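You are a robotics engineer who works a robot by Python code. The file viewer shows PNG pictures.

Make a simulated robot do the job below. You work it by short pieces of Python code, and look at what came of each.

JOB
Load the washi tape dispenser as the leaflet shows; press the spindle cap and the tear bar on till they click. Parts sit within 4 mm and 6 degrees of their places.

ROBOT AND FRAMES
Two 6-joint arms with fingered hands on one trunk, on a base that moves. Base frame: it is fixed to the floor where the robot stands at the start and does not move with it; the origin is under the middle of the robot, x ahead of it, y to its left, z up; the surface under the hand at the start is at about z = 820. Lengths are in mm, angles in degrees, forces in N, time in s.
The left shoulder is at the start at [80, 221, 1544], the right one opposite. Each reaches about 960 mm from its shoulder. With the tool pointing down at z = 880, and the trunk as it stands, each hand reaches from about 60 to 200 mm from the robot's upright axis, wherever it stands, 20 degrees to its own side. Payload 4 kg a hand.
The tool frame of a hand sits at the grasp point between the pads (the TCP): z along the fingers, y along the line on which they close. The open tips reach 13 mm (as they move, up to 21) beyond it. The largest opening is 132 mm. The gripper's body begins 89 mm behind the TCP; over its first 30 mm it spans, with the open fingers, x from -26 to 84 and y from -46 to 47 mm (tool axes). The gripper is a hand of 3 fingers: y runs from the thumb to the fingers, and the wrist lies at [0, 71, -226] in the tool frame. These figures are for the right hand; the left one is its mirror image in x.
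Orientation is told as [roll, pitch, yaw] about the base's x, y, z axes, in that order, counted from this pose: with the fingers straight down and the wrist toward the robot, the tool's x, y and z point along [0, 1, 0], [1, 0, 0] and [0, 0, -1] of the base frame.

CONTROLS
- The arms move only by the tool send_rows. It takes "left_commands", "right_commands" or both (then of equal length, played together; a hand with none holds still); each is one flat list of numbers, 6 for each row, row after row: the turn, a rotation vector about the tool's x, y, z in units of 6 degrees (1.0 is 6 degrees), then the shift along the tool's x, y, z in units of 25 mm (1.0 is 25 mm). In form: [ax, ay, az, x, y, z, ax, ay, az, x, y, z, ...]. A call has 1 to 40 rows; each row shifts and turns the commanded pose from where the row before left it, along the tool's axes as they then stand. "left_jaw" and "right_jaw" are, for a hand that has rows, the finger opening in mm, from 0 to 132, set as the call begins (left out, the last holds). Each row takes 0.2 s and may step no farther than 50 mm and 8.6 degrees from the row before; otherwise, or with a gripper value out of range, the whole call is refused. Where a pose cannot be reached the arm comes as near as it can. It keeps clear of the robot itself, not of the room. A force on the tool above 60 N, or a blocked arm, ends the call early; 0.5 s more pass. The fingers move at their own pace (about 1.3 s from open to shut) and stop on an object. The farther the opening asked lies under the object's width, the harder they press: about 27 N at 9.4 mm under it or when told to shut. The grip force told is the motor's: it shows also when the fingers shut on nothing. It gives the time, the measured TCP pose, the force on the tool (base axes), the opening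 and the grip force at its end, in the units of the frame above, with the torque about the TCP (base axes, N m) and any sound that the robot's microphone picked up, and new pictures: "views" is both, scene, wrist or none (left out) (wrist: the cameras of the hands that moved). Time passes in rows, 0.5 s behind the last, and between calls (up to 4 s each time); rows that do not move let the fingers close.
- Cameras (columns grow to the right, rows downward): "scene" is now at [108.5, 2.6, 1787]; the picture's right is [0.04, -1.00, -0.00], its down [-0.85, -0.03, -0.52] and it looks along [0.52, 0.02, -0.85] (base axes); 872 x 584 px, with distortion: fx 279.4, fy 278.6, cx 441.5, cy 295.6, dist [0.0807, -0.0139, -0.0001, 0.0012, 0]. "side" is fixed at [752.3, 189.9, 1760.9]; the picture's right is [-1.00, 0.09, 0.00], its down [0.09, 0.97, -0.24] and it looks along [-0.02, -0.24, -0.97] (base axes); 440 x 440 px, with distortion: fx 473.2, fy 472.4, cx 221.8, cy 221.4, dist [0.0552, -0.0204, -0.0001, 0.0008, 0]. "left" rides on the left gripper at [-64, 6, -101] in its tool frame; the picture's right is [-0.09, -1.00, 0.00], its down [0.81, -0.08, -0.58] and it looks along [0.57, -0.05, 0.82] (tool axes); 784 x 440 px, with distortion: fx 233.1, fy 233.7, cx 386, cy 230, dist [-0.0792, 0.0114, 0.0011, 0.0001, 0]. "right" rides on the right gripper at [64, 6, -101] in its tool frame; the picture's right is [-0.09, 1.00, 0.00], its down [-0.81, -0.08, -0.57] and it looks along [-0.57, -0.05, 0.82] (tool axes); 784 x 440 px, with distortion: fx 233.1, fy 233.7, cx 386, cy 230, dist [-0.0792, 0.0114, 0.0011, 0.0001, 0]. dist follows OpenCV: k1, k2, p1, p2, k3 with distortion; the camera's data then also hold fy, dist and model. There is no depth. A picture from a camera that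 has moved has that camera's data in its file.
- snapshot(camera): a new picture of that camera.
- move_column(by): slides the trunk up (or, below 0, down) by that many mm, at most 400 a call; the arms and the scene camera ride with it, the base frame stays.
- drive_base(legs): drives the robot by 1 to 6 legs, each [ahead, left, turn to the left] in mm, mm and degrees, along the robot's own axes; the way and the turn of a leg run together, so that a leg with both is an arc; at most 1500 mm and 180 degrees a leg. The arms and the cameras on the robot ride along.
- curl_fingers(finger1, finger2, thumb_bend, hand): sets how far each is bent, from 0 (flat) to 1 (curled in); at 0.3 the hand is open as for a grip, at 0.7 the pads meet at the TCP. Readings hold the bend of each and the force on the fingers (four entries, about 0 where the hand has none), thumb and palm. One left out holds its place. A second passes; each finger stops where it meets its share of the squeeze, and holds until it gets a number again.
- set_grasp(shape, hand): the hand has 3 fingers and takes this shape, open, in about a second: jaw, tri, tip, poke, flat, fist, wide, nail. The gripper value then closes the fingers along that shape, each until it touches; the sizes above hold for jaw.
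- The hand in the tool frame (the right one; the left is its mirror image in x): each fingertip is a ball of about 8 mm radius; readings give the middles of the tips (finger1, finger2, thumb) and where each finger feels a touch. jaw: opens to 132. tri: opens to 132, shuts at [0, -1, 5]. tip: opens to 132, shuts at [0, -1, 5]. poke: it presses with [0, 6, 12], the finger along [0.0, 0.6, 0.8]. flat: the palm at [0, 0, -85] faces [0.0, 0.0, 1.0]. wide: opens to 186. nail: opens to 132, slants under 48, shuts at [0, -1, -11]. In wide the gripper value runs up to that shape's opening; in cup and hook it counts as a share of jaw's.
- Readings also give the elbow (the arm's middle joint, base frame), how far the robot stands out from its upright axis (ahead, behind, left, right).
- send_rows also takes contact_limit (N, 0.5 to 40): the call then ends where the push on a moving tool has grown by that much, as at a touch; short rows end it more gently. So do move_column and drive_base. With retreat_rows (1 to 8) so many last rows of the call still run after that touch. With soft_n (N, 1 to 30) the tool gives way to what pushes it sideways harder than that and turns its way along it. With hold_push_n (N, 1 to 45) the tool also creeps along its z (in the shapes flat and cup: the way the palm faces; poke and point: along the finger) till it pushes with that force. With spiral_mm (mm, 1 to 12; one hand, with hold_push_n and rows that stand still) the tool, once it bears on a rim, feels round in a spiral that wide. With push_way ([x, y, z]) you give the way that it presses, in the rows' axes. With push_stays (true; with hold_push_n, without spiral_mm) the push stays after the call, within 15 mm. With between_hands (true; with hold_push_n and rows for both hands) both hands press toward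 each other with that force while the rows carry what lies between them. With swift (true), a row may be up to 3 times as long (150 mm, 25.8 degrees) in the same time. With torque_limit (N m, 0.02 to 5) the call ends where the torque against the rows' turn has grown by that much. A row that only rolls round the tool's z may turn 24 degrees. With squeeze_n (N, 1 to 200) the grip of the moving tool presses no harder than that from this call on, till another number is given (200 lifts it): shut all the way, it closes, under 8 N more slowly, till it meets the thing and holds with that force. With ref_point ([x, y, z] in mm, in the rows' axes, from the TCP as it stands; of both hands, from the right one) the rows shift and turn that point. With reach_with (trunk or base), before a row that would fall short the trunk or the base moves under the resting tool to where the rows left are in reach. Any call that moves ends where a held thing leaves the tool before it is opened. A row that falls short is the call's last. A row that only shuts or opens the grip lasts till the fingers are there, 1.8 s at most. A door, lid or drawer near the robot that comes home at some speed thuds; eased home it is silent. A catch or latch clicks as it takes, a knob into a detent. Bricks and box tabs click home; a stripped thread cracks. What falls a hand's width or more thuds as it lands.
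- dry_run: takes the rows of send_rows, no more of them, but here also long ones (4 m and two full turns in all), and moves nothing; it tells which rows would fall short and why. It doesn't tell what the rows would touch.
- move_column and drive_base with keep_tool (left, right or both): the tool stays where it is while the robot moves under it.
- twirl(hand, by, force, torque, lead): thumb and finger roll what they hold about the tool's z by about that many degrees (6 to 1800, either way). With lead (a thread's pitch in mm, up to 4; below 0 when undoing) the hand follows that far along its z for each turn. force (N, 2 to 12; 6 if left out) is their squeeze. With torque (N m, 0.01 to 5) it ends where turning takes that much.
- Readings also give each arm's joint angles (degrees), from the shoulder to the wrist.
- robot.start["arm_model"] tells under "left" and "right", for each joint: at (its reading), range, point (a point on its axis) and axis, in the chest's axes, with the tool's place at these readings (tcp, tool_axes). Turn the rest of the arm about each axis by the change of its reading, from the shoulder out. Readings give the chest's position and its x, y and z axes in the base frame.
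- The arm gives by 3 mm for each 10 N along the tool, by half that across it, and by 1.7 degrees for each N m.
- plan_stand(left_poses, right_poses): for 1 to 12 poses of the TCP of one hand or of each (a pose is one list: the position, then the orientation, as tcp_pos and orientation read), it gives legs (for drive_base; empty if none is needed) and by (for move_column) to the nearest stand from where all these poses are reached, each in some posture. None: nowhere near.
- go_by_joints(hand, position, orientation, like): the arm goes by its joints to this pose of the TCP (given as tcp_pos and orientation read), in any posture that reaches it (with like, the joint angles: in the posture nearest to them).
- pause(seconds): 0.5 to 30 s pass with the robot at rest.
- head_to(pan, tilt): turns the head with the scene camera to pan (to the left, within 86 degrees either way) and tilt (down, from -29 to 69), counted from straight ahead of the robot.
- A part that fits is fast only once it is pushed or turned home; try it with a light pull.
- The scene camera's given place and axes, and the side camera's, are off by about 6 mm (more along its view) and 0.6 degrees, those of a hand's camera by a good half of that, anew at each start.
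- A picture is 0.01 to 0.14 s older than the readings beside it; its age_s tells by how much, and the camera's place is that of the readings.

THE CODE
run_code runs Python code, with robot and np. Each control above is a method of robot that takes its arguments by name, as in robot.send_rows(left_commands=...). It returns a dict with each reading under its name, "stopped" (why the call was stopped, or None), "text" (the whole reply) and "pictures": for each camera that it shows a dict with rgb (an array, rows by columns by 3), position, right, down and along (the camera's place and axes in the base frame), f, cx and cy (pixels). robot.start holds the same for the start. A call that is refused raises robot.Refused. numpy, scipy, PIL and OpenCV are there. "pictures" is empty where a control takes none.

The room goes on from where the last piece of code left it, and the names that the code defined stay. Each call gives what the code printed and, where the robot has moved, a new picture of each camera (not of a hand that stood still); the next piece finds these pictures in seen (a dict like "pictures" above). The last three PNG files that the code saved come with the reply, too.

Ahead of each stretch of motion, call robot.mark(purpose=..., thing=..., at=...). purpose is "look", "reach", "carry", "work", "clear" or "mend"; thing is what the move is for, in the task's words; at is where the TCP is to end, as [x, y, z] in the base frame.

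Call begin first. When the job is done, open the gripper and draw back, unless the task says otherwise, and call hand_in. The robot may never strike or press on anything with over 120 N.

Request:
begin()

```text
The code runs in /workdir/runs/start0.
time: 0.0
left_tcp_pos: [729.1, 220.8, 1012.7]
left_orientation: [0.0, -28.7, -0.1]
left_force: [-0.6, 0.1, -0.2]
left_torque: [0.01, -0.01, -0.04]
left_width: 131.9
left_gripper_force: 0.0
left_shape: jaw
left_bend: [0.3, 0.3, 0.3]
left_finger forces: [0.0, 0.0, 0.1, 0.0, 0.0, 0.1]
left_fingertips: [[-12.1, 73.6, 4.8], [12.4, 73.4, 4.3], [0.0, -75.1, 3.8]]
left_joint angles: [0.0, 36.6, 0.0, 56.7, 0.0, -104.6, 0.0]
left_elbow: [334.1, 220.2, 1266.7]
right_tcp_pos: [645.5, -282.1, 985.8]
right_orientation: [0.0, 0.1, 0.0]
right_force: [-0.7, -0.3, -0.5]
right_torque: [-0.02, 0.01, -0.01]
right_width: 132.0
right_gripper_force: 0.1
right_shape: jaw
right_bend: [0.3, 0.3, 0.3]
right_finger forces: [0.0, 0.0, 0.1, 0.1, 0.0, 0.0]
right_fingertips: [[12.2, 74.2, 4.8], [-12.3, 73.6, 5.4], [0.0, -75.5, 4.3]]
right_joint angles: [5.5, 50.0, 0.0, 26.4, -3.9, -116.0, -5.9]
right_elbow: [388.8, -252.6, 1331.8]
trunk travel left (down, up): [-796.0, 44.0]
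robot x, y, heading: [0.4, 1.1, -0.3]
stands out: [807.0, 290.0, 292.0, 324.0]
chest position: [5.7, -1.5, 1542.6]
chest axes: [[1.0, 0.0, -0.0038], [0.0, 1.0, 0.0002], [0.0038, -0.0002, 1.0]]
head pan, tilt: [2.3, 58.2]
at 0 s; pictures: scene, right, left, side
```

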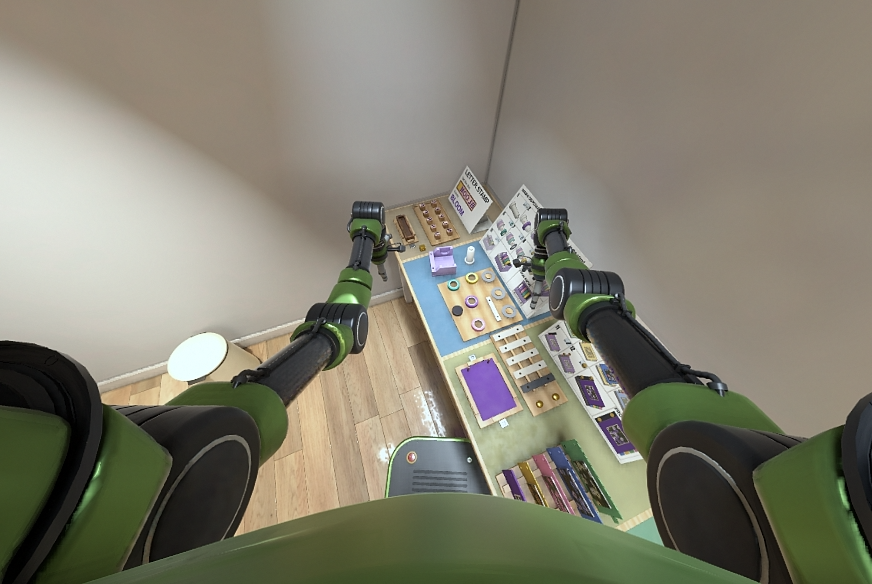

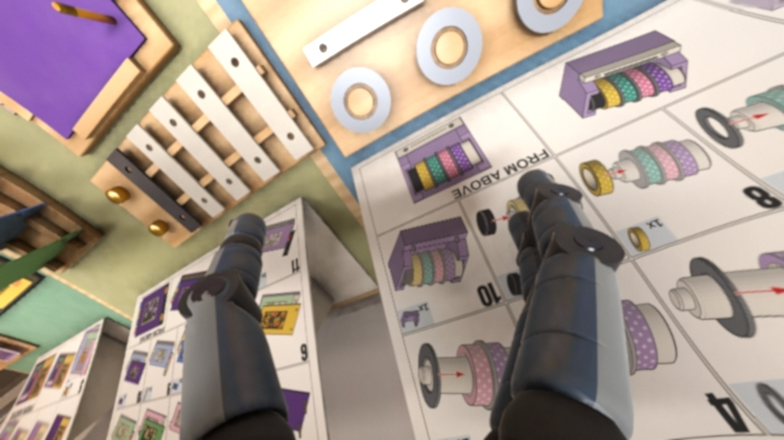

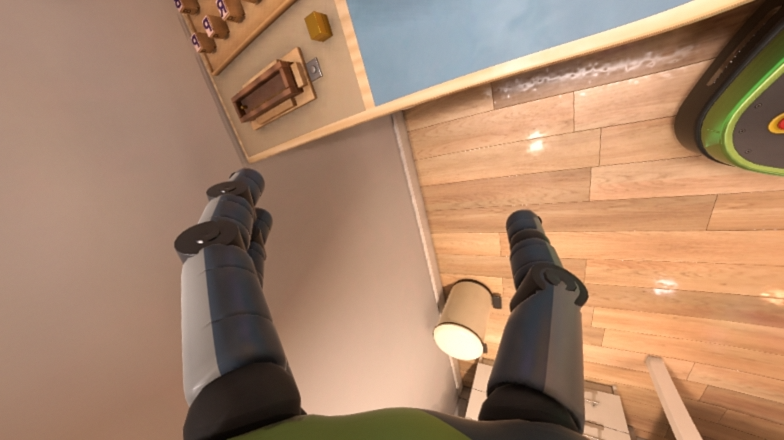

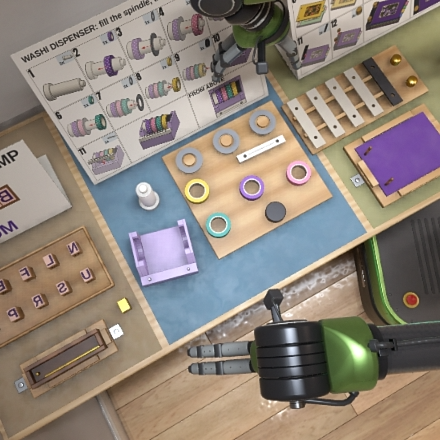

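```python
from PIL import Image
import cv2, numpy as np
P=robot.start['pictures']
for k,v in P.items(): print(k, {a:b for a,b in v.items() if a!='rgb'})
print(robot.start.keys())
def crop(img,x0,y0,x1,y1,s,name,rot=0):
    im=Image.fromarray(img[y0:y1,x0:x1]).resize((int((x1-x0)*s),int((y1-y0)*s)),Image.LANCZOS)
    if rot: im=im.rotate(rot,expand=True,resample=Image.BICUBIC)
    im.save(name)
crop(P['side']['rgb'],0,0,300,200,5,'a.png')
crop(P['side']['rgb'],110,90,350,310,5,'b.png')
crop(P['right']['rgb'],330,0,784,440,3,'c.png',180)
print(robot.start['arm_model'])
```

```text
scene {'position': array([ 108.5,    2.6, 1787. ]), 'right': array([ 4.020e-02, -9.992e-01, -3.000e-04]), 'down': array([-0.8516, -0.0341, -0.5231]), 'along': array([ 0.5226,  0.0213, -0.8523]), 'f': 279.4, 'cx': 441.5, 'cy': 295.6, 'fy': 278.6, 'dist': array([ 0.0807, -0.0139, -0.0001,  0.0012,  0.    ]), 'model': 'radial', 'age_s': 0.037}
right {'position': array([ 652.1, -218.6, 1087.1]), 'right': array([ 0.9957, -0.0926, -0.0037]), 'down': array([-0.0737, -0.815 ,  0.5747]), 'along': array([-0.0562, -0.572 , -0.8183]), 'f': 233.1, 'cx': 386.0, 'cy': 230.0, 'fy': 233.7, 'dist': array([-0.0792,  0.0114,  0.0011,  0.0001,  0.    ]), 'model': 'radial', 'age_s': 0.035}
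left {'position': array([ 684.1,  156.3, 1105.2]), 'right': array([-0.8741, -0.0935, -0.4768]), 'down': array([-0.3434,  0.8132,  0.47  ]), 'along': array([ 0.3437,  0.5745, -0.7429]), 'f': 233.1, 'cx': 386.0, 'cy': 230.0, 'fy': 233.7, 'dist': array([-0.0792,  0.0114,  0.0011,  0.0001,  0.    ]), 'model': 'radial', 'age_s': 0.046}
side {'position': array([ 752.3,  189.9, 1760.9]), 'right': array([-0.9958,  0.0913,  0.    ]), 'down': array([ 0.0886,  0.967 , -0.2389]), 'along': array([-0.0218, -0.2379, -0.971 ]), 'f': 473.2, 'cx': 221.8, 'cy': 221.4, 'fy': 472.4, 'dist': array([ 0.0552, -0.0204, -0.0001,  0.0008,  0.    ]), 'model': 'radial', 'age_s': 0.099}
dict_keys(['stopped', 'text', 'time', 'left_tcp_pos', 'left_orientation', 'left_force', 'left_torque', 'left_width', 'left_gripper_force', 'left_shape', 'left_bend', 'left_finger forces', 'left_fingertips', 'left_joint angles', 'left_elbow', 'right_tcp_pos', 'right_orientation', 'right_force', 'right_torque', 'right_width', 'right_gripper_force', 'right_shape', 'right_bend', 'right_finger forces', 'right_fingertips', 'right_joint angles', 'right_elbow', 'trunk travel left (down, up)', 'robot x, y, heading', 'stands out', 'chest position', 'chest axes', 'head pan, tilt', 'pictures', 'arm_model'])
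{'left': {'at': [0.01, 36.62, 0.0, 56.75, 0.01, -104.57, 0.05], 'range': [[-107.0, 107.0], [-66.0, 124.0], [0.0, 0.0], [2.0, 147.0], [-164.0, 164.0], [-115.0, 115.0], [-172.0, 172.0]], 'point': [[73.7, 221.1, 104.0], [74.1, 221.1, 0.4], [141.6, 221.1, -89.6], [329.3, 221.1, -277.0], [440.9, 221.1, -308.0], [673.0, 221.1, -293.4], [659.7, 221.1, -362.2]], 'axis': [[-0.0038, 0.0002, 1.0], [0.0001, -1.0, 0.0002], [0.0, 0.0, 0.0], [0.0001, -1.0, 0.0002], [-0.998, -0.0001, -0.0626], [0.0001, -1.0, 0.0004], [0.1905, 0.0004, 0.9817]], 'slides': [False, False, False, False, False, False, False], 'tcp': [720.7, 221.1, -525.0], 'tool_axes': [[-0.0009, 1.0, -0.0002], [0.8745, 0.0009, 0.4851], [0.4851, 0.0003, -0.8745]]}, 'right': {'at': [5.48, 49.95, 0.0, 26.37, -3.9, -116.01, -5.92], 'range': [[-107.0, 107.0], [-66.0, 124.0], [0.0, 0.0], [2.0, 147.0], [-164.0, 164.0], [-115.0, 115.0], [-172.0, 172.0]], 'point': [[73.7, -220.5, 104.1], [74.1, -220.6, 0.5], [160.1, -228.8, -71.6], [385.0, -250.3, -210.6], [482.1, -259.6, -273.0], [707.3, -281.2, -327.1], [662.6, -281.2, -381.0]], 'axis': [[0.0038, -0.0002, -1.0], [-0.0955, -0.9954, -0.0002], [0.0, 0.0, 0.0], [-0.0955, -0.9954, -0.0002], [0.9681, -0.0928, -0.2327], [-0.0795, -0.9947, 0.0659], [-0.6381, -0.0001, -0.7699]], 'slides': [False, False, False, False, False, False, False], 'tcp': [637.9, -281.2, -553.1], 'tool_axes': [[0.0, 1.0, -0.0001], [1.0, 0.0, 0.0061], [0.0061, -0.0001, -1.0]]}}
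at 0 s; pictures: a.png, b.png, c.png
```

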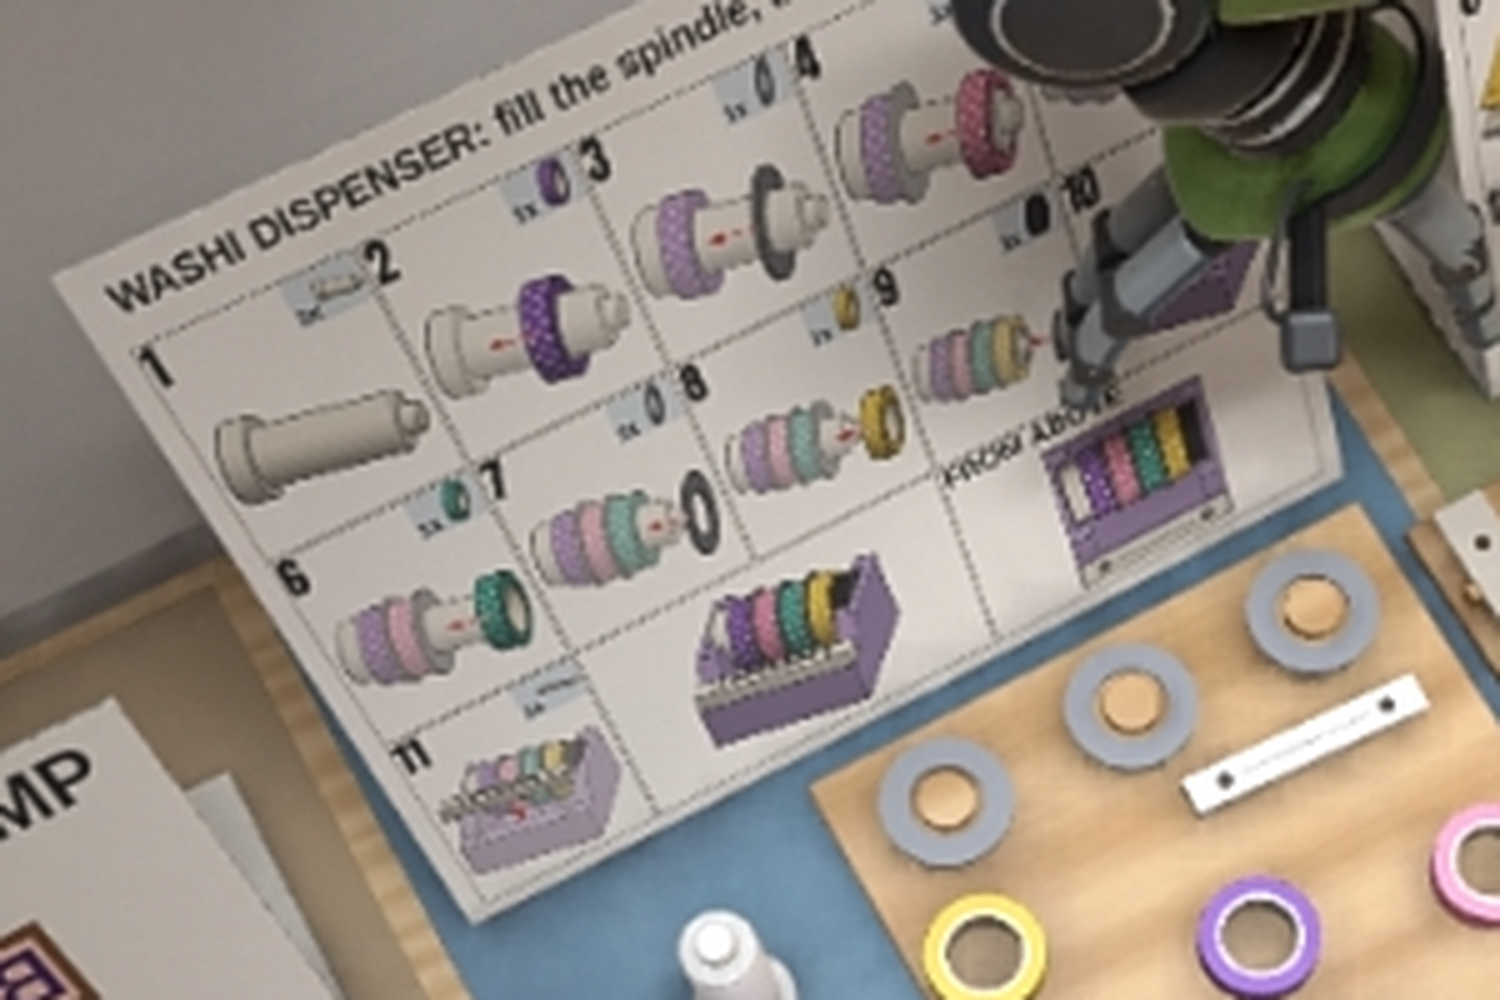

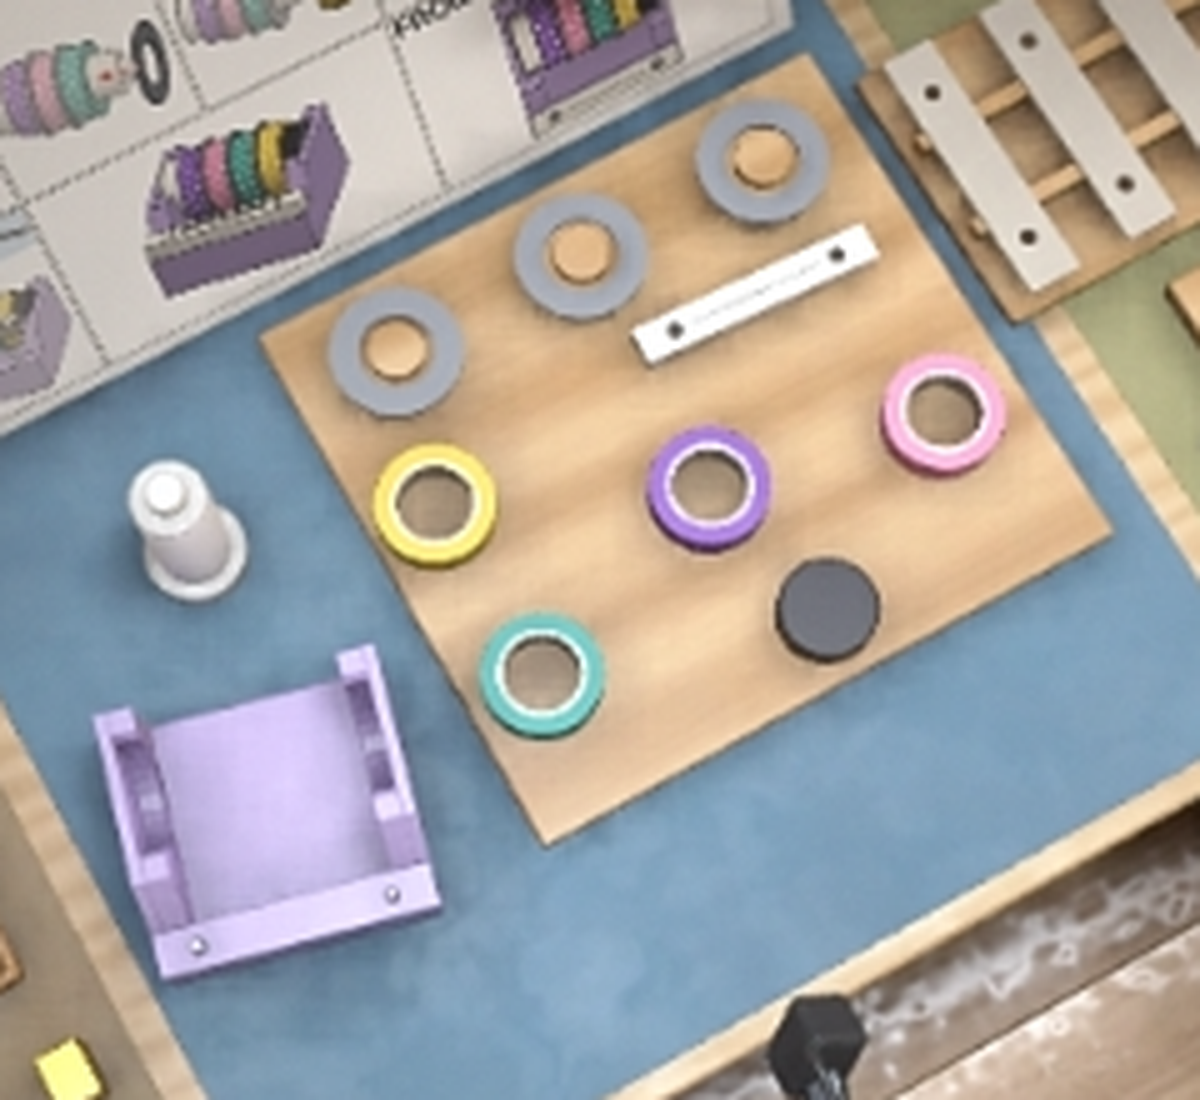

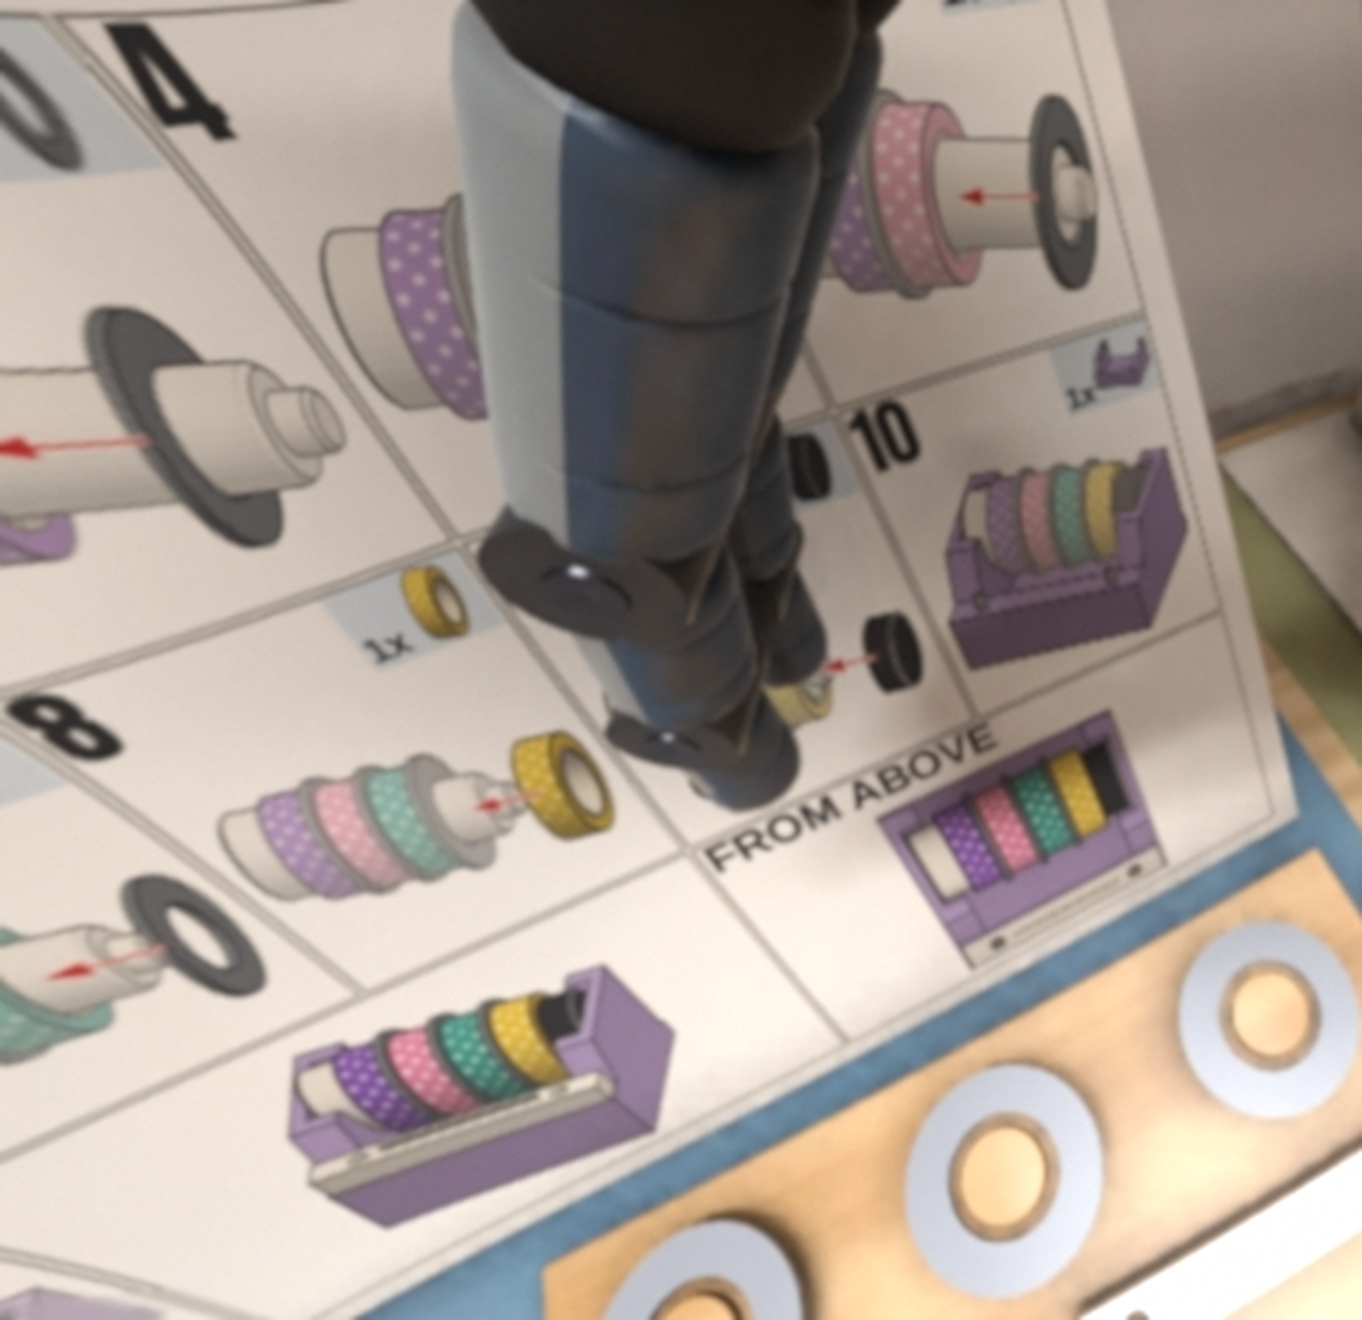

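```python
crop(P['scene']['rgb'],400,160,600,360,6,'a.png')
crop(P['side']['rgb'],115,165,215,295,10,'b.png')
crop(P['right']['rgb'],280,0,700,220,4,'c.png',180)
print(robot.start['text'])
```

```text
time: 0.0
left_tcp_pos: [729.1, 220.8, 1012.7]
left_orientation: [0.0, -28.7, -0.1]
left_force: [-0.6, 0.1, -0.2]
left_torque: [0.01, -0.01, -0.04]
left_width: 131.9
left_gripper_force: 0.0
left_shape: jaw
left_bend: [0.3, 0.3, 0.3]
left_finger forces: [0.0, 0.0, 0.1, 0.0, 0.0, 0.1]
left_fingertips: [[-12.1, 73.6, 4.8], [12.4, 73.4, 4.3], [0.0, -75.1, 3.8]]
left_joint angles: [0.0, 36.6, 0.0, 56.7, 0.0, -104.6, 0.0]
left_elbow: [334.1, 220.2, 1266.7]
right_tcp_pos: [645.5, -282.1, 985.8]
right_orientation: [0.0, 0.1, 0.0]
right_force: [-0.7, -0.3, -0.5]
right_torque: [-0.02, 0.01, -0.01]
right_width: 132.0
right_gripper_force: 0.1
right_shape: jaw
right_bend: [0.3, 0.3, 0.3]
right_finger forces: [0.0, 0.0, 0.1, 0.1, 0.0, 0.0]
right_fingertips: [[12.2, 74.2, 4.8], [-12.3, 73.6, 5.4], [0.0, -75.5, 4.3]]
right_joint angles: [5.5, 50.0, 0.0, 26.4, -3.9, -116.0, -5.9]
right_elbow: [388.8, -252.6, 1331.8]
trunk travel left (down, up): [-796.0, 44.0]
robot x, y, heading: [0.4, 1.1, -0.3]
stands out: [807.0, 290.0, 292.0, 324.0]
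chest position: [5.7, -1.5, 1542.6]
chest axes: [[1.0, 0.0, -0.0038], [0.0, 1.0, 0.0002], [0.0038, -0.0002, 1.0]]
head pan, tilt: [2.3, 58.2]
at 0 s; pictures: a.png, b.png, c.png
```

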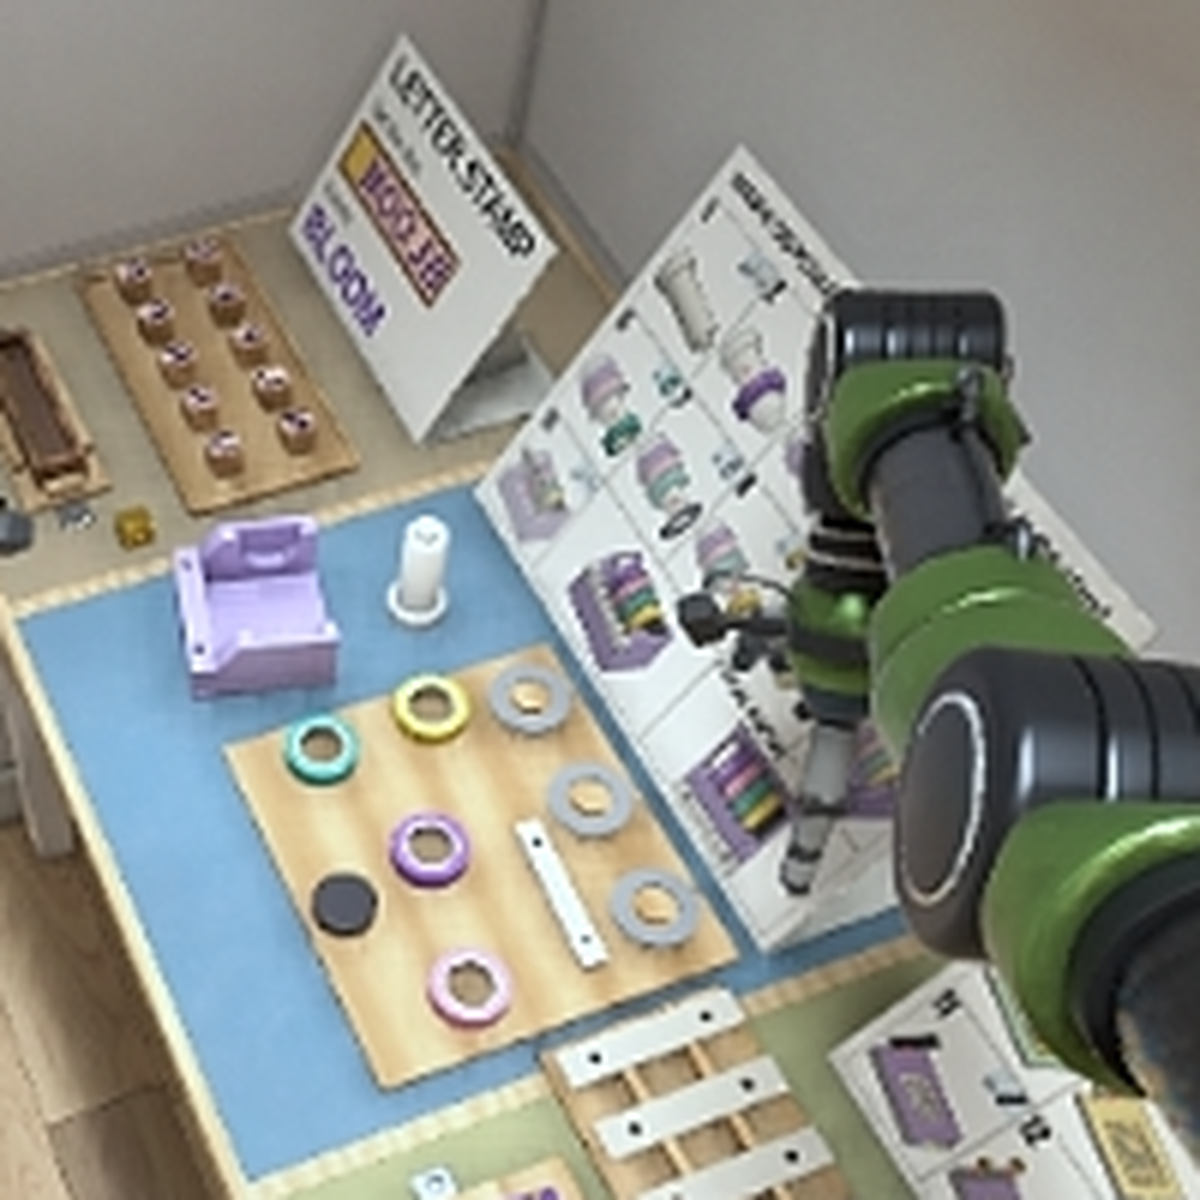

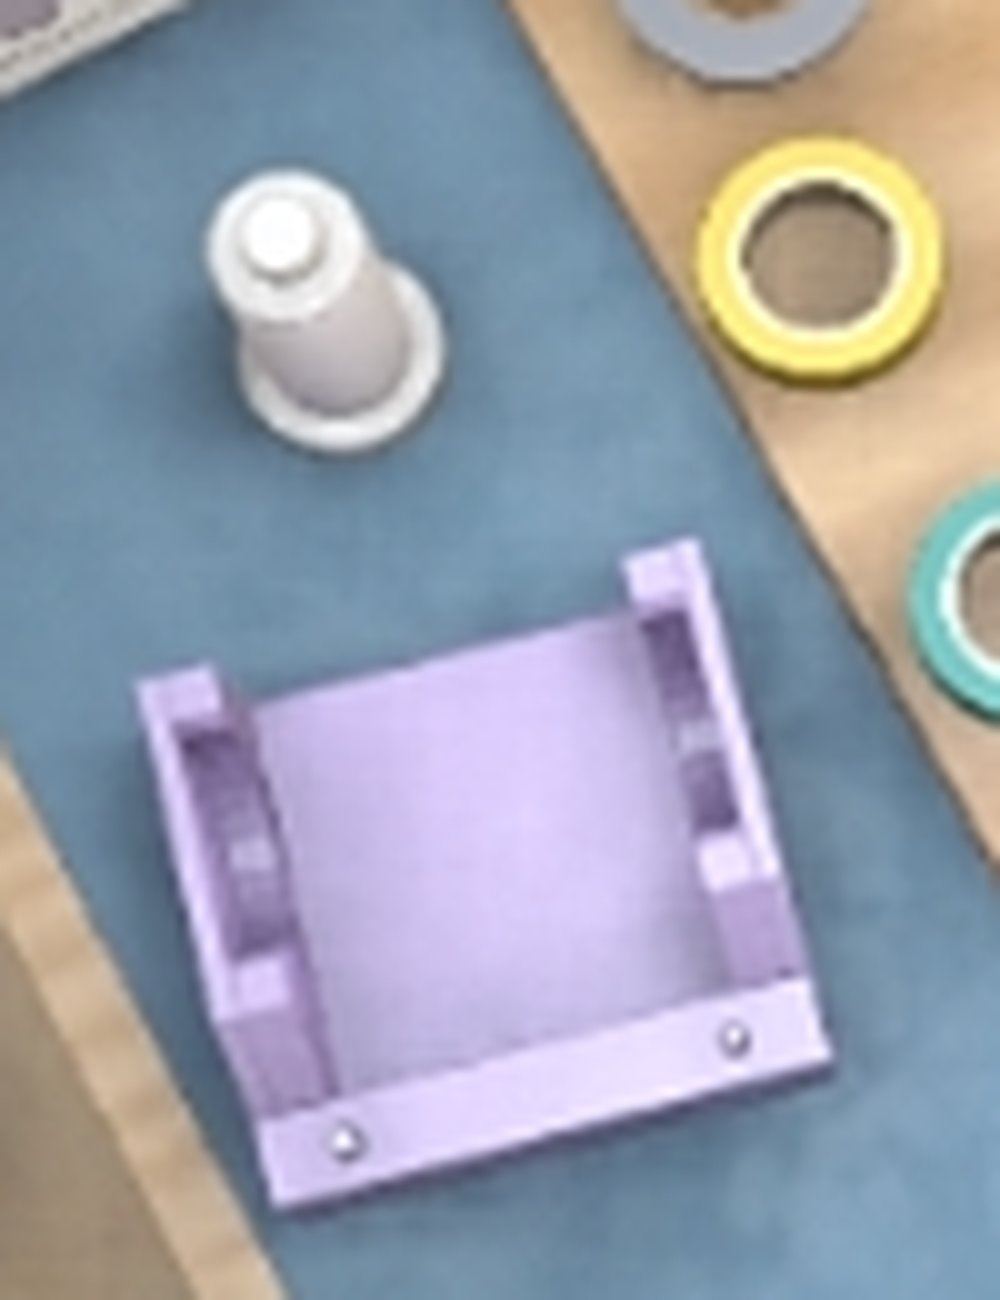

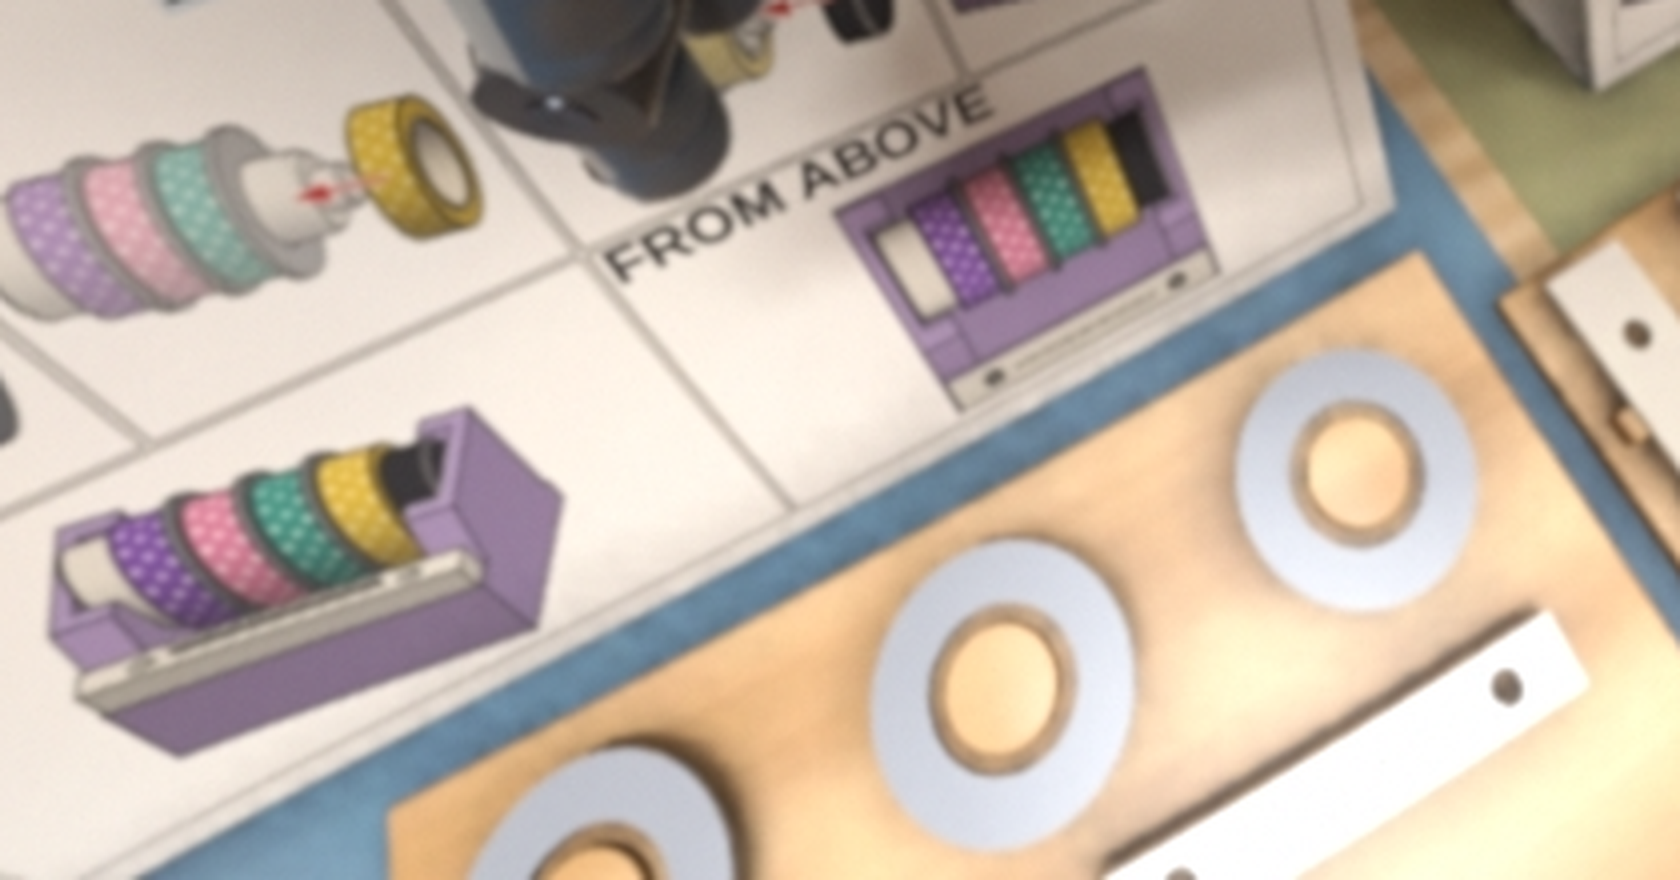

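```python
from scipy.spatial.transform import Rotation as Rot
from scipy.optimize import least_squares
np.set_printoptions(precision=1,suppress=True,linewidth=160)
def Kof(c): return np.array([[c['f'],0,c['cx']],[0,c.get('fy',c['f']),c['cy']],[0,0,1]])
def Rof(c): 
    R=np.array([c['right'],c['down'],c['along']]); U,_,V=np.linalg.svd(R); return U@V
def ray(c,u,v):
    p=cv2.undistortPointsIter(np.array([[[u,v]]],float),Kof(c),np.array(c['dist'],float),None,None,(3,100,1e-10))[0,0]
    d=Rof(c).T@np.array([p[0],p[1],1.]); return np.array(c['position'],float),d/np.linalg.norm(d)
def onz(c,u,v,z):
    o,d=ray(c,u,v); return o+d*(z-o[2])/d[2]
def proj(c,X):
    X=np.atleast_2d(np.array(X,float)); Y=(X-c['position'])@Rof(c).T
    return cv2.projectPoints(Y,np.zeros(3),np.zeros(3),Kof(c),np.array(c['dist'],float))[0][:,0]
def tri(obs):
    A=np.zeros((3,3));b=np.zeros(3);rs=[ray(*o) for o in obs]
    for o,d in rs:
        M=np.eye(3)-np.outer(d,d);A+=M;b+=M@o
    X=np.linalg.solve(A,b)
    return X,np.array([np.linalg.norm(np.cross(X-o,d)) for o,d in rs])
def sb(x,y): return (P['side'],110+x/5-.5,90+y/5-.5)
def sc(x,y): return (P['scene'],400+x/6-.5,160+y/6-.5)
def sd(x,y): return (P['side'],115+x/10-.5,165+y/10-.5)
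def rc(x,y): return (P['right'],700-x/4-.5,220-y/4-.5)
pts={'sp1':[sb(396,352),sc(530,699)],'sp2':[sb(581,256),sc(591,800),rc(1004,692)],'sp3':[sb(763,161),sc(655,908),rc(1357,478)],
'yellow':[sb(435,503),sc(431,704)],'teal':[sb(542,673),sc(322,745)],'purple':[sb(709,485),sc(430,846)],'pink':[sb(944,412),sc(470,984)],
'cap':[sb(827,608),sc(345,901)],'spindletop':[sd(279,234),sc(427,529)],'h1':[sb(676,330),sc(537,842)],'h2':[sb(837,255),sc(587,941),rc(1507,687)],
'pinL':[sd(344,1140),sc(186,563)],'pinR':[sd(733,1038),sc(199,648)],
'tray0':[sb(262,338),sc(551,645),rc(388,815)],'tray1':[sb(808,54),sc(737,957),rc(1422,251)],'tray2':[sb(1112,532),sc(385,1086)],'tray3':[sb(546,845),sc(223,745)],
'standBL':[sd(136,682),sc(316,517)],'standBR':[sd(696,537),sc(337,626)],
'leafTL':[(P['side'],52/5,272/5),sc(741,143)],'leafBL':[(P['side'],476/5,922/5),sc(474,492)],'leafBR':[sb(792,25),sc(768,952),rc(1395,208)]}
for k,o in pts.items(): print(k,*tri(o))
print(tri([pts['sp2'][0],pts['sp2'][2]]),tri([pts['sp3'][0],pts['sp3'][2]]),tri([pts['sp3'][1],pts['sp3'][2]]))
```

```text
sp1 [ 786.1 -163.6  851.8] [4.2 4.2]
sp2 [ 707.  -201.8  846.7] [3.3 4.9 2.4]
sp3 [ 627.  -236.3  849.1] [3.4 5.1 2.5]
yellow [775.2 -95.8 857.6] [4.4 4.4]
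teal [738.9 -22.6 856.9] [4.3 4.3]
purple [665.1 -94.2 854. ] [4.7 4.7]
pink [ 567.4 -116.8  853.2] [4.3 4.3]
cap [623.6 -39.9 851.2] [4.6 4.6]
spindletop [872.7 -88.2 923.6] [4.2 4.2]
h1 [ 671.6 -162.7  852.5] [4. 4.]
h2 [ 601.5 -192.3  848. ] [3.  5.1 2.9]
pinL [876.3  75.2 876.5] [5.2 5.2]
pinR [802.9  62.3 875.2] [4.8 4.8]
tray0 [ 843.5 -183.8  834.3] [2.2 4.3 2.4]
tray1 [ 600.6 -288.2  839.3] [3.7 6.8 4. ]
tray2 [503.7 -65.  838.9] [3.8 3.8]
tray3 [743.3  43.9 846.1] [4.4 4.4]
standBL [908.7 -13.5 891.6] [3.9 3.9]
standBR [801.5 -28.8 905.4] [3.4 3.4]
leafTL [1039.4 -266.9 1098.4] [1.8 1.8]
leafBL [ 978.4 -130.8  845.9] [3.7 3.7]
leafBR [ 605.4 -304.6  836.9] [3.1 3.  1.9]
(array([ 706.7, -204.4,  846.8]), array([1.5, 1.5])) (array([ 627.5, -238.2,  851.8]), array([1.4, 1.4])) (array([ 626.4, -235.1,  847.1]), array([3.6, 3.6]))
at 0 s; pictures: none, as the robot has not moved
```

```python
AM=robot.start['arm_model']
R0=np.array([[0,1,0],[1,0,0],[0,0,-1.]]).T
def o2R(o): return Rot.from_euler('xyz',o,degrees=True).as_matrix()@R0
def R2o(R): return Rot.from_matrix(R@R0.T).as_euler('xyz',degrees=True)
def rv(ax,deg): 
    ax=np.array(ax,float); return Rot.from_rotvec(ax/np.linalg.norm(ax)*np.radians(deg)).as_matrix()
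def rod(a,t):
    K=np.array([[0,-a[2],a[1]],[a[2],0,-a[0]],[-a[1],a[0],0]]); return np.eye(3)+np.sin(t)*K+(1-np.cos(t))*K@K
JI=[0,1,3,4,5,6]
def fk(h,q):
    m=AM[h];R=np.eye(3);t=np.zeros(3);ps=[];ax=[]
    for j,i in enumerate(JI):
        a=np.array(m['axis'][i]);a=a/np.linalg.norm(a);p=np.array(m['point'][i])
        ps.append(R@p+t);ax.append(R@a)
        Q=rod(a,np.radians(q[j]-m['at'][i])); t=R@(p-Q@p)+t; R=R@Q
    return R@np.array(m['tcp'])+t, R@np.array(m['tool_axes']).T, ps, ax
def ik(h,p,R,q0,it=40):
    q=np.array(q0,float)
    for _ in range(it):
        x,Q,ps,ax=fk(h,q)
        e=np.r_[(p-x)/300,Rot.from_matrix(R@Q.T).as_rotvec()]
        if np.linalg.norm(e)<1e-3: break
        J=np.array([np.r_[np.cross(a,x-pp)/300,a] for a,pp in zip(ax,ps)]).T
        d=np.linalg.solve(J.T@J+1e-3*np.eye(6),J.T@e); n=np.abs(d).max()
        q+=np.degrees(d*min(1,0.4/n))
    rg=np.array(AM[h]['range'])[JI]
    return q,np.linalg.norm(e)<3e-3,np.minimum(q-rg[:,0],rg[:,1]-q)
def tochest(stand,p,R):
    x,y,hd,z=stand;Q=rv([0,0,1],hd)
    return Q.T@(np.array(p,float)-[x,y,z])-[5,0,0],Q.T@R
for uv in [(163,346),(365,236),(420,206)]: print('edge',onz(P['side'],*uv,830))
for uv in [(405,272),(443,362),(498,495)]: print('edge sc',onz(P['scene'],*uv,830))
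for uv in [(388,497),(392,450),(410,437),(465,438)]: print('base',onz(P['scene'],*uv,250))
for uv in [(100,392),(250,340),(400,296)]: print('wall',onz(P['scene'],*uv,0))
q0=np.array(robot.start['right_joint angles'])[JI]
for stand in [(500,480,-67,1400),(500,480,-67,1500),(560,450,-67,1400),(400,300,-35,1400),(300,100,0,1400)]:
    print(stand)
    for h in ['right']:
      for yaw in [-150,-120,-90,-60,60,90,120,150]:
        out=[]
        for p in [(872,-88,850),(872,-88,960),(567,-117,845),(627,-236,845)]:
            pc,Rc=tochest(stand,p,o2R([0,0,yaw+stand[2]]))
            s=np.sign(yaw)
            q,ok,m=ik(h,pc,Rc,[0,30,60,s*40,-80,s*80])
            out.append(f"{ok:d} {m.min():5.0f}")
        print(h,yaw,out,q)
```

```text
edge [864.6 194.2 830. ]
edge [449.  18. 830.]
edge [329.4 -33.6 830. ]
edge sc [806.6 185.6 830. ]
edge sc [422.9  10.4 830. ]
edge sc [  63.7 -152.2  830. ]
base [  9.8 233.2 250. ]
base [182.7 241.  250. ]
base [238.7 161.6 250. ]
base [ 245.3 -104.8  250. ]
wall [ 467.5 2002.1    0. ]
wall [ 806.8 1304.5    0. ]
wall [1188.3  357.6    0. ]
(500, 480, -67, 1400)
right -150 ['1    -8', '1    -8', '1   -38', '1   -42'] [  -2.3   30.8   60.6   21.   -56.9 -213.8]
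right -120 ['1   -52', '1   -43', '1   -69', '1   -76'] [   0.3   36.3   51.2   36.6  -69.7 -247.8]
right -90 ['0     6', '1    34', '1    17', '1    -9'] [  1.2  65.6  -7.2  44.2 -67.2  67.8]
right -60 ['0    -3', '1    -1', '1     1', '0   -10'] [  0.3  67.   -7.8  33.  -82.7  48.3]
right 60 ['0    -1', '0    -8', '1    -4', '0     9'] [ -10.1   48.3   32.1  -29.6 -105.5  -51.1]
right 90 ['0     8', '0     1', '1    10', '0    10'] [-11.5  56.8  12.1 -39.5 -81.1 -67.8]
right 120 ['0  -119', '1  -106', '1   -79', '1   -86'] [-11.3  39.3  45.9 -39.1 -74.6 258.4]
right 150 ['0   -95', '1   -74', '1   -51', '1   -55'] [ -9.3  32.3  58.2 -27.8 -60.8 226.6]
(500, 480, -67, 1500)
right -150 ['0    -8', '1    -8', '1   -45', '1   -56'] [  -2.3   38.7   29.4   30.9  -35.7 -227.8]
right -120 ['0   -76', '1   -51', '1   -79', '0   -87'] [   0.3   38.6   31.8   40.9  -55.3 -259.2]
right -90 ['0    -8', '1    15', '1    30', '0    30'] [  1.1  40.   31.9  39.5 -75.6  78.1]
right -60 ['0     7', '0    -2', '1    16', '0    22'] [  0.3  43.2  28.4  31.3 -92.9  55. ]
right 60 ['0     8', '0    -2', '1    13', '0    18'] [-10.1  44.6  26.5 -27.1 -97.5 -46.3]
right 90 ['0    18', '0   -10', '1    24', '0    29'] [-11.5  41.2  30.6 -37.2 -82.  -70.2]
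right 120 ['0  -127', '0  -118', '1   -90', '0  -113'] [-11.3  57.7  -7.2 -50.6 -48.2 284.7]
right 150 ['0   -93', '1   -91', '1   -60', '1   -74'] [ -9.3  42.7  21.7 -40.3 -38.9 245.6]
(560, 450, -67, 1400)
right -150 ['1    -9', '1    -9', '1   -44', '1   -44'] [   2.3   21.4   75.5   22.6  -63.6 -216.3]
right -120 ['1   -48', '1   -41', '1   -73', '1   -76'] [   5.    26.3   68.    36.6  -77.8 -247.5]
right -90 ['1    39', '1    25', '1    11', '1   -34'] [  5.6  75.4 -32.   48.1 -59.3  53.1]
right -60 ['1   -18', '1    10', '1    -5', '1     9'] [   4.4   42.1   40.9   33.4 -105.6   58.3]
right 60 ['0    -2', '1    -9', '1    -6', '1     9'] [  -7.    43.    39.2  -32.3 -106.4  -55.6]
right 90 ['0    -1', '1    -2', '1    10', '1    20'] [ -8.4  34.2  54.9 -39.6 -94.9 -83.1]
right 120 ['1  -106', '1   -94', '1   -74', '1   -78'] [ -7.9  26.9  67.1 -37.3 -79.3 250.2]
right 150 ['1   -78', '1   -67', '1   -45', '1   -48'] [ -5.5  21.8  75.  -24.3 -64.7 219.6]
(400, 300, -35, 1400)
right -150 ['1   -23', '1   -20', '1   -54', '1   -57'] [  19.4   -1.   104.7   30.   -77.2 -229.1]
right -120 ['1   -58', '1   -49', '1   -81', '1   -83'] [  21.6    4.1   99.    39.6  -94.8 -255.1]
right -90 ['1    28', '1    14', '1     3', '1     2'] [  21.1    9.6   92.1   40.4 -112.6   81.5]
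right -60 ['1    12', '1    -1', '1   -14', '1   -13'] [  18.4   14.3   85.8   32.5 -127.6   55.5]
right 60 ['1    -1', '1   -18', '1    -9', '1    -1'] [   3.5   10.6   90.7  -39.7 -115.8  -76.7]
right 90 ['1     9', '1    -5', '1     9', '1    17'] [   2.4    5.2   97.6  -40.5  -98.4 -100.3]
right 120 ['1   -91', '1   -80', '1   -73', '1   -63'] [  4.1  -0.1 103.7 -32.7 -80.4 234.6]
right 150 ['1   -64', '1   -55', '1   -43', '1   -31'] [  8.6  -3.6 107.5 -14.8 -66.8 202.7]
(300, 100, 0, 1400)
right -150 ['1   -40', '1   -34', '1   -58', '1   -74'] [  39.1  -21.7  123.4   36.9  -86.2 -246.5]
right -120 ['1   -70', '1   -60', '1   -87', '1   -97'] [  39.9  -15.9  119.    41.2 -106.5 -268.9]
right -90 ['1    15', '1     2', '1     5', '1    -9'] [  37.   -10.7  114.5   38.2 -124.1   69.3]
right -60 ['1    -1', '1   -14', '1   -11', '1   -23'] [  32.1   -7.   111.    26.4 -137.6   42.3]
right 60 ['1    -5', '1   -18', '1   -12', '1     2'] [  10.9  -14.1  117.4  -41.2 -112.6  -84.2]
right 90 ['1    10', '1    -2', '1     4', '1    22'] [  10.3  -19.9  122.   -39.3  -93.  -105.7]
right 120 ['1   -77', '1   -66', '1   -89', '1   -55'] [ 14.4 -25.2 125.6 -28.8 -72.6 227.4]
right 150 ['1   -48', '1   -41', '1   -61', '1   -16'] [ 23.4 -27.9 127.3  -5.  -59.9 187.6]
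at 0 s; pictures: none, as the robot has not moved
```

```python
def ikbest(h,p,R,seeds=None):
    best=(-999,None)
    for s in seeds or [[0,20,70,40,-80,80],[0,20,70,-40,-80,-100],[0,10,70,-60,50,-20],[0,10,70,60,-50,-150]]:
        q,ok,m=ik(h,p,R,s,25)
        if not ok: continue
        q=(q+180)%360-180
        rg=np.array(AM[h]['range'])[JI]
        for qq in (q,(np.array([q[0],q[1],q[2],q[3]+180,-q[4],q[5]+180])+180)%360-180):
            m=np.minimum(qq-rg[:,0],rg[:,1]-qq).min()
            if m>best[0]: best=(m,qq)
    return best
def Rside(hd,th):
    d=np.array([np.cos(np.radians(hd)),np.sin(np.radians(hd)),0]);up=np.array([0,0,1.])
    z=d*np.cos(np.radians(th))-up*np.sin(np.radians(th)); x=up*np.cos(np.radians(th))+d*np.sin(np.radians(th))
    return np.array([x,np.cross(z,x),z]).T
def Rplace(ha,th):
    a=np.array([np.cos(np.radians(ha)),np.sin(np.radians(ha)),0]);dn=np.array([0,0,-1.])
    z=dn*np.cos(np.radians(th))-a*np.sin(np.radians(th)); x=a*np.cos(np.radians(th))+dn*np.sin(np.radians(th))
    return np.array([x,np.cross(z,x),z]).T
poses={'sp_lo':((872,-88,850),o2R([0,0,100])),'sp_hi':((872,-88,960),o2R([0,0,100])),'pink':((567,-117,845),o2R([0,0,100])),'sp3':((627,-236,850),o2R([0,0,113])),
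'teal':((739,-23,845),o2R([0,0,100])),'side':((872,-88,875),Rside(10,25)),'side0':((780,-100,930),Rside(10,25)),'place':((855,10,880),Rplace(190,25)),'bar':((840,68,880),o2R([0,0,100]))}
import time
t=time.time()
for stand in [(200,150,0,1400),(250,200,-10,1400),(300,250,-20,1400),(350,300,-30,1400),(350,300,-30,1480),(300,250,-20,1480),(400,350,-40,1400),(450,400,-50,1420),(530,430,-67,1420),(330,230,-20,1450),(330,230,-20,1500)]:
    out=[]
    for k,(p,R) in poses.items():
        m,q=ikbest('right',*tochest(stand,p,R)); out.append(f"{k}:{m:.0f}")
    print(stand,' '.join(out))
print(time.time()-t)
stand=(300,250,-20,1420)
for k,(p,R) in poses.items(): print(k,ikbest('right',*tochest(stand,p,R)))
```

```text
(200, 150, 0, 1400) sp_lo:28 sp_hi:14 pink:18 sp3:36 teal:14 side:46 side0:36 place:31 bar:14
(250, 200, -10, 1400) sp_lo:29 sp_hi:15 pink:24 sp3:35 teal:16 side:40 side0:30 place:33 bar:14
(300, 250, -20, 1400) sp_lo:31 sp_hi:18 pink:26 sp3:28 teal:19 side:35 side0:23 place:36 bar:15
(350, 300, -30, 1400) sp_lo:34 sp_hi:20 pink:28 sp3:20 teal:23 side:29 side0:16 place:40 bar:17
(350, 300, -30, 1480) sp_lo:44 sp_hi:30 pink:41 sp3:26 teal:34 side:34 side0:21 place:50 bar:28
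(300, 250, -20, 1480) sp_lo:43 sp_hi:27 pink:40 sp3:34 teal:29 side:39 side0:27 place:46 bar:26
(400, 350, -40, 1400) sp_lo:38 sp_hi:24 pink:30 sp3:13 teal:28 side:24 side0:10 place:44 bar:20
(450, 400, -50, 1420) sp_lo:46 sp_hi:31 pink:27 sp3:7 teal:36 side:21 side0:6 place:51 bar:27
(530, 430, -67, 1420) sp_lo:51 sp_hi:36 pink:16 sp3:-1 teal:42 side:-999 side0:2 place:55 bar:32
(330, 230, -20, 1450) sp_lo:34 sp_hi:20 pink:31 sp3:32 teal:23 side:37 side0:25 place:39 bar:18
(330, 230, -20, 1500) sp_lo:42 sp_hi:26 pink:40 sp3:36 teal:29 side:40 side0:28 place:46 bar:25
2.9206676483154297
sp_lo (np.float64(33.69751042939045), array([ -16.6,   29.7,   59.9,  -39.2,  -81.3, -100.3]))
sp_hi (np.float64(19.785448010398795), array([-16.6,  30.6,  76.9, 141.2,  95.2,  68.5]))
pink (np.float64(29.5505929756215), array([  -6.2,  -18.3,  117.4,  -36.4,  -82.5, -114.4]))
sp3 (np.float64(29.15405221539112), array([  11.9,   -4.3,  105.7,  -23.4,  -68.9, -142.8]))
teal (np.float64(21.629909604276463), array([-24.2,   7.1,  91.9, 140.3,  93.4,  79.7]))
side (np.float64(35.85852869602259), array([  8.6,  10.1,  71.2,  72.2, -79.1,  11.4]))
side0 (np.float64(24.007394375243777), array([ 17.2,  -2.6,  95.5,  71.1, -91. ,  19.7]))
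place (np.float64(38.56645921044148), array([-26.1,  10.9,  89.4, -39.5, -76.4, -83.5]))
bar (np.float64(17.49133336955208), array([-33.1,  25.8,  71.2, 139.8,  97.5,  87.7]))
at 0 s; pictures: none, as the robot has not moved
```

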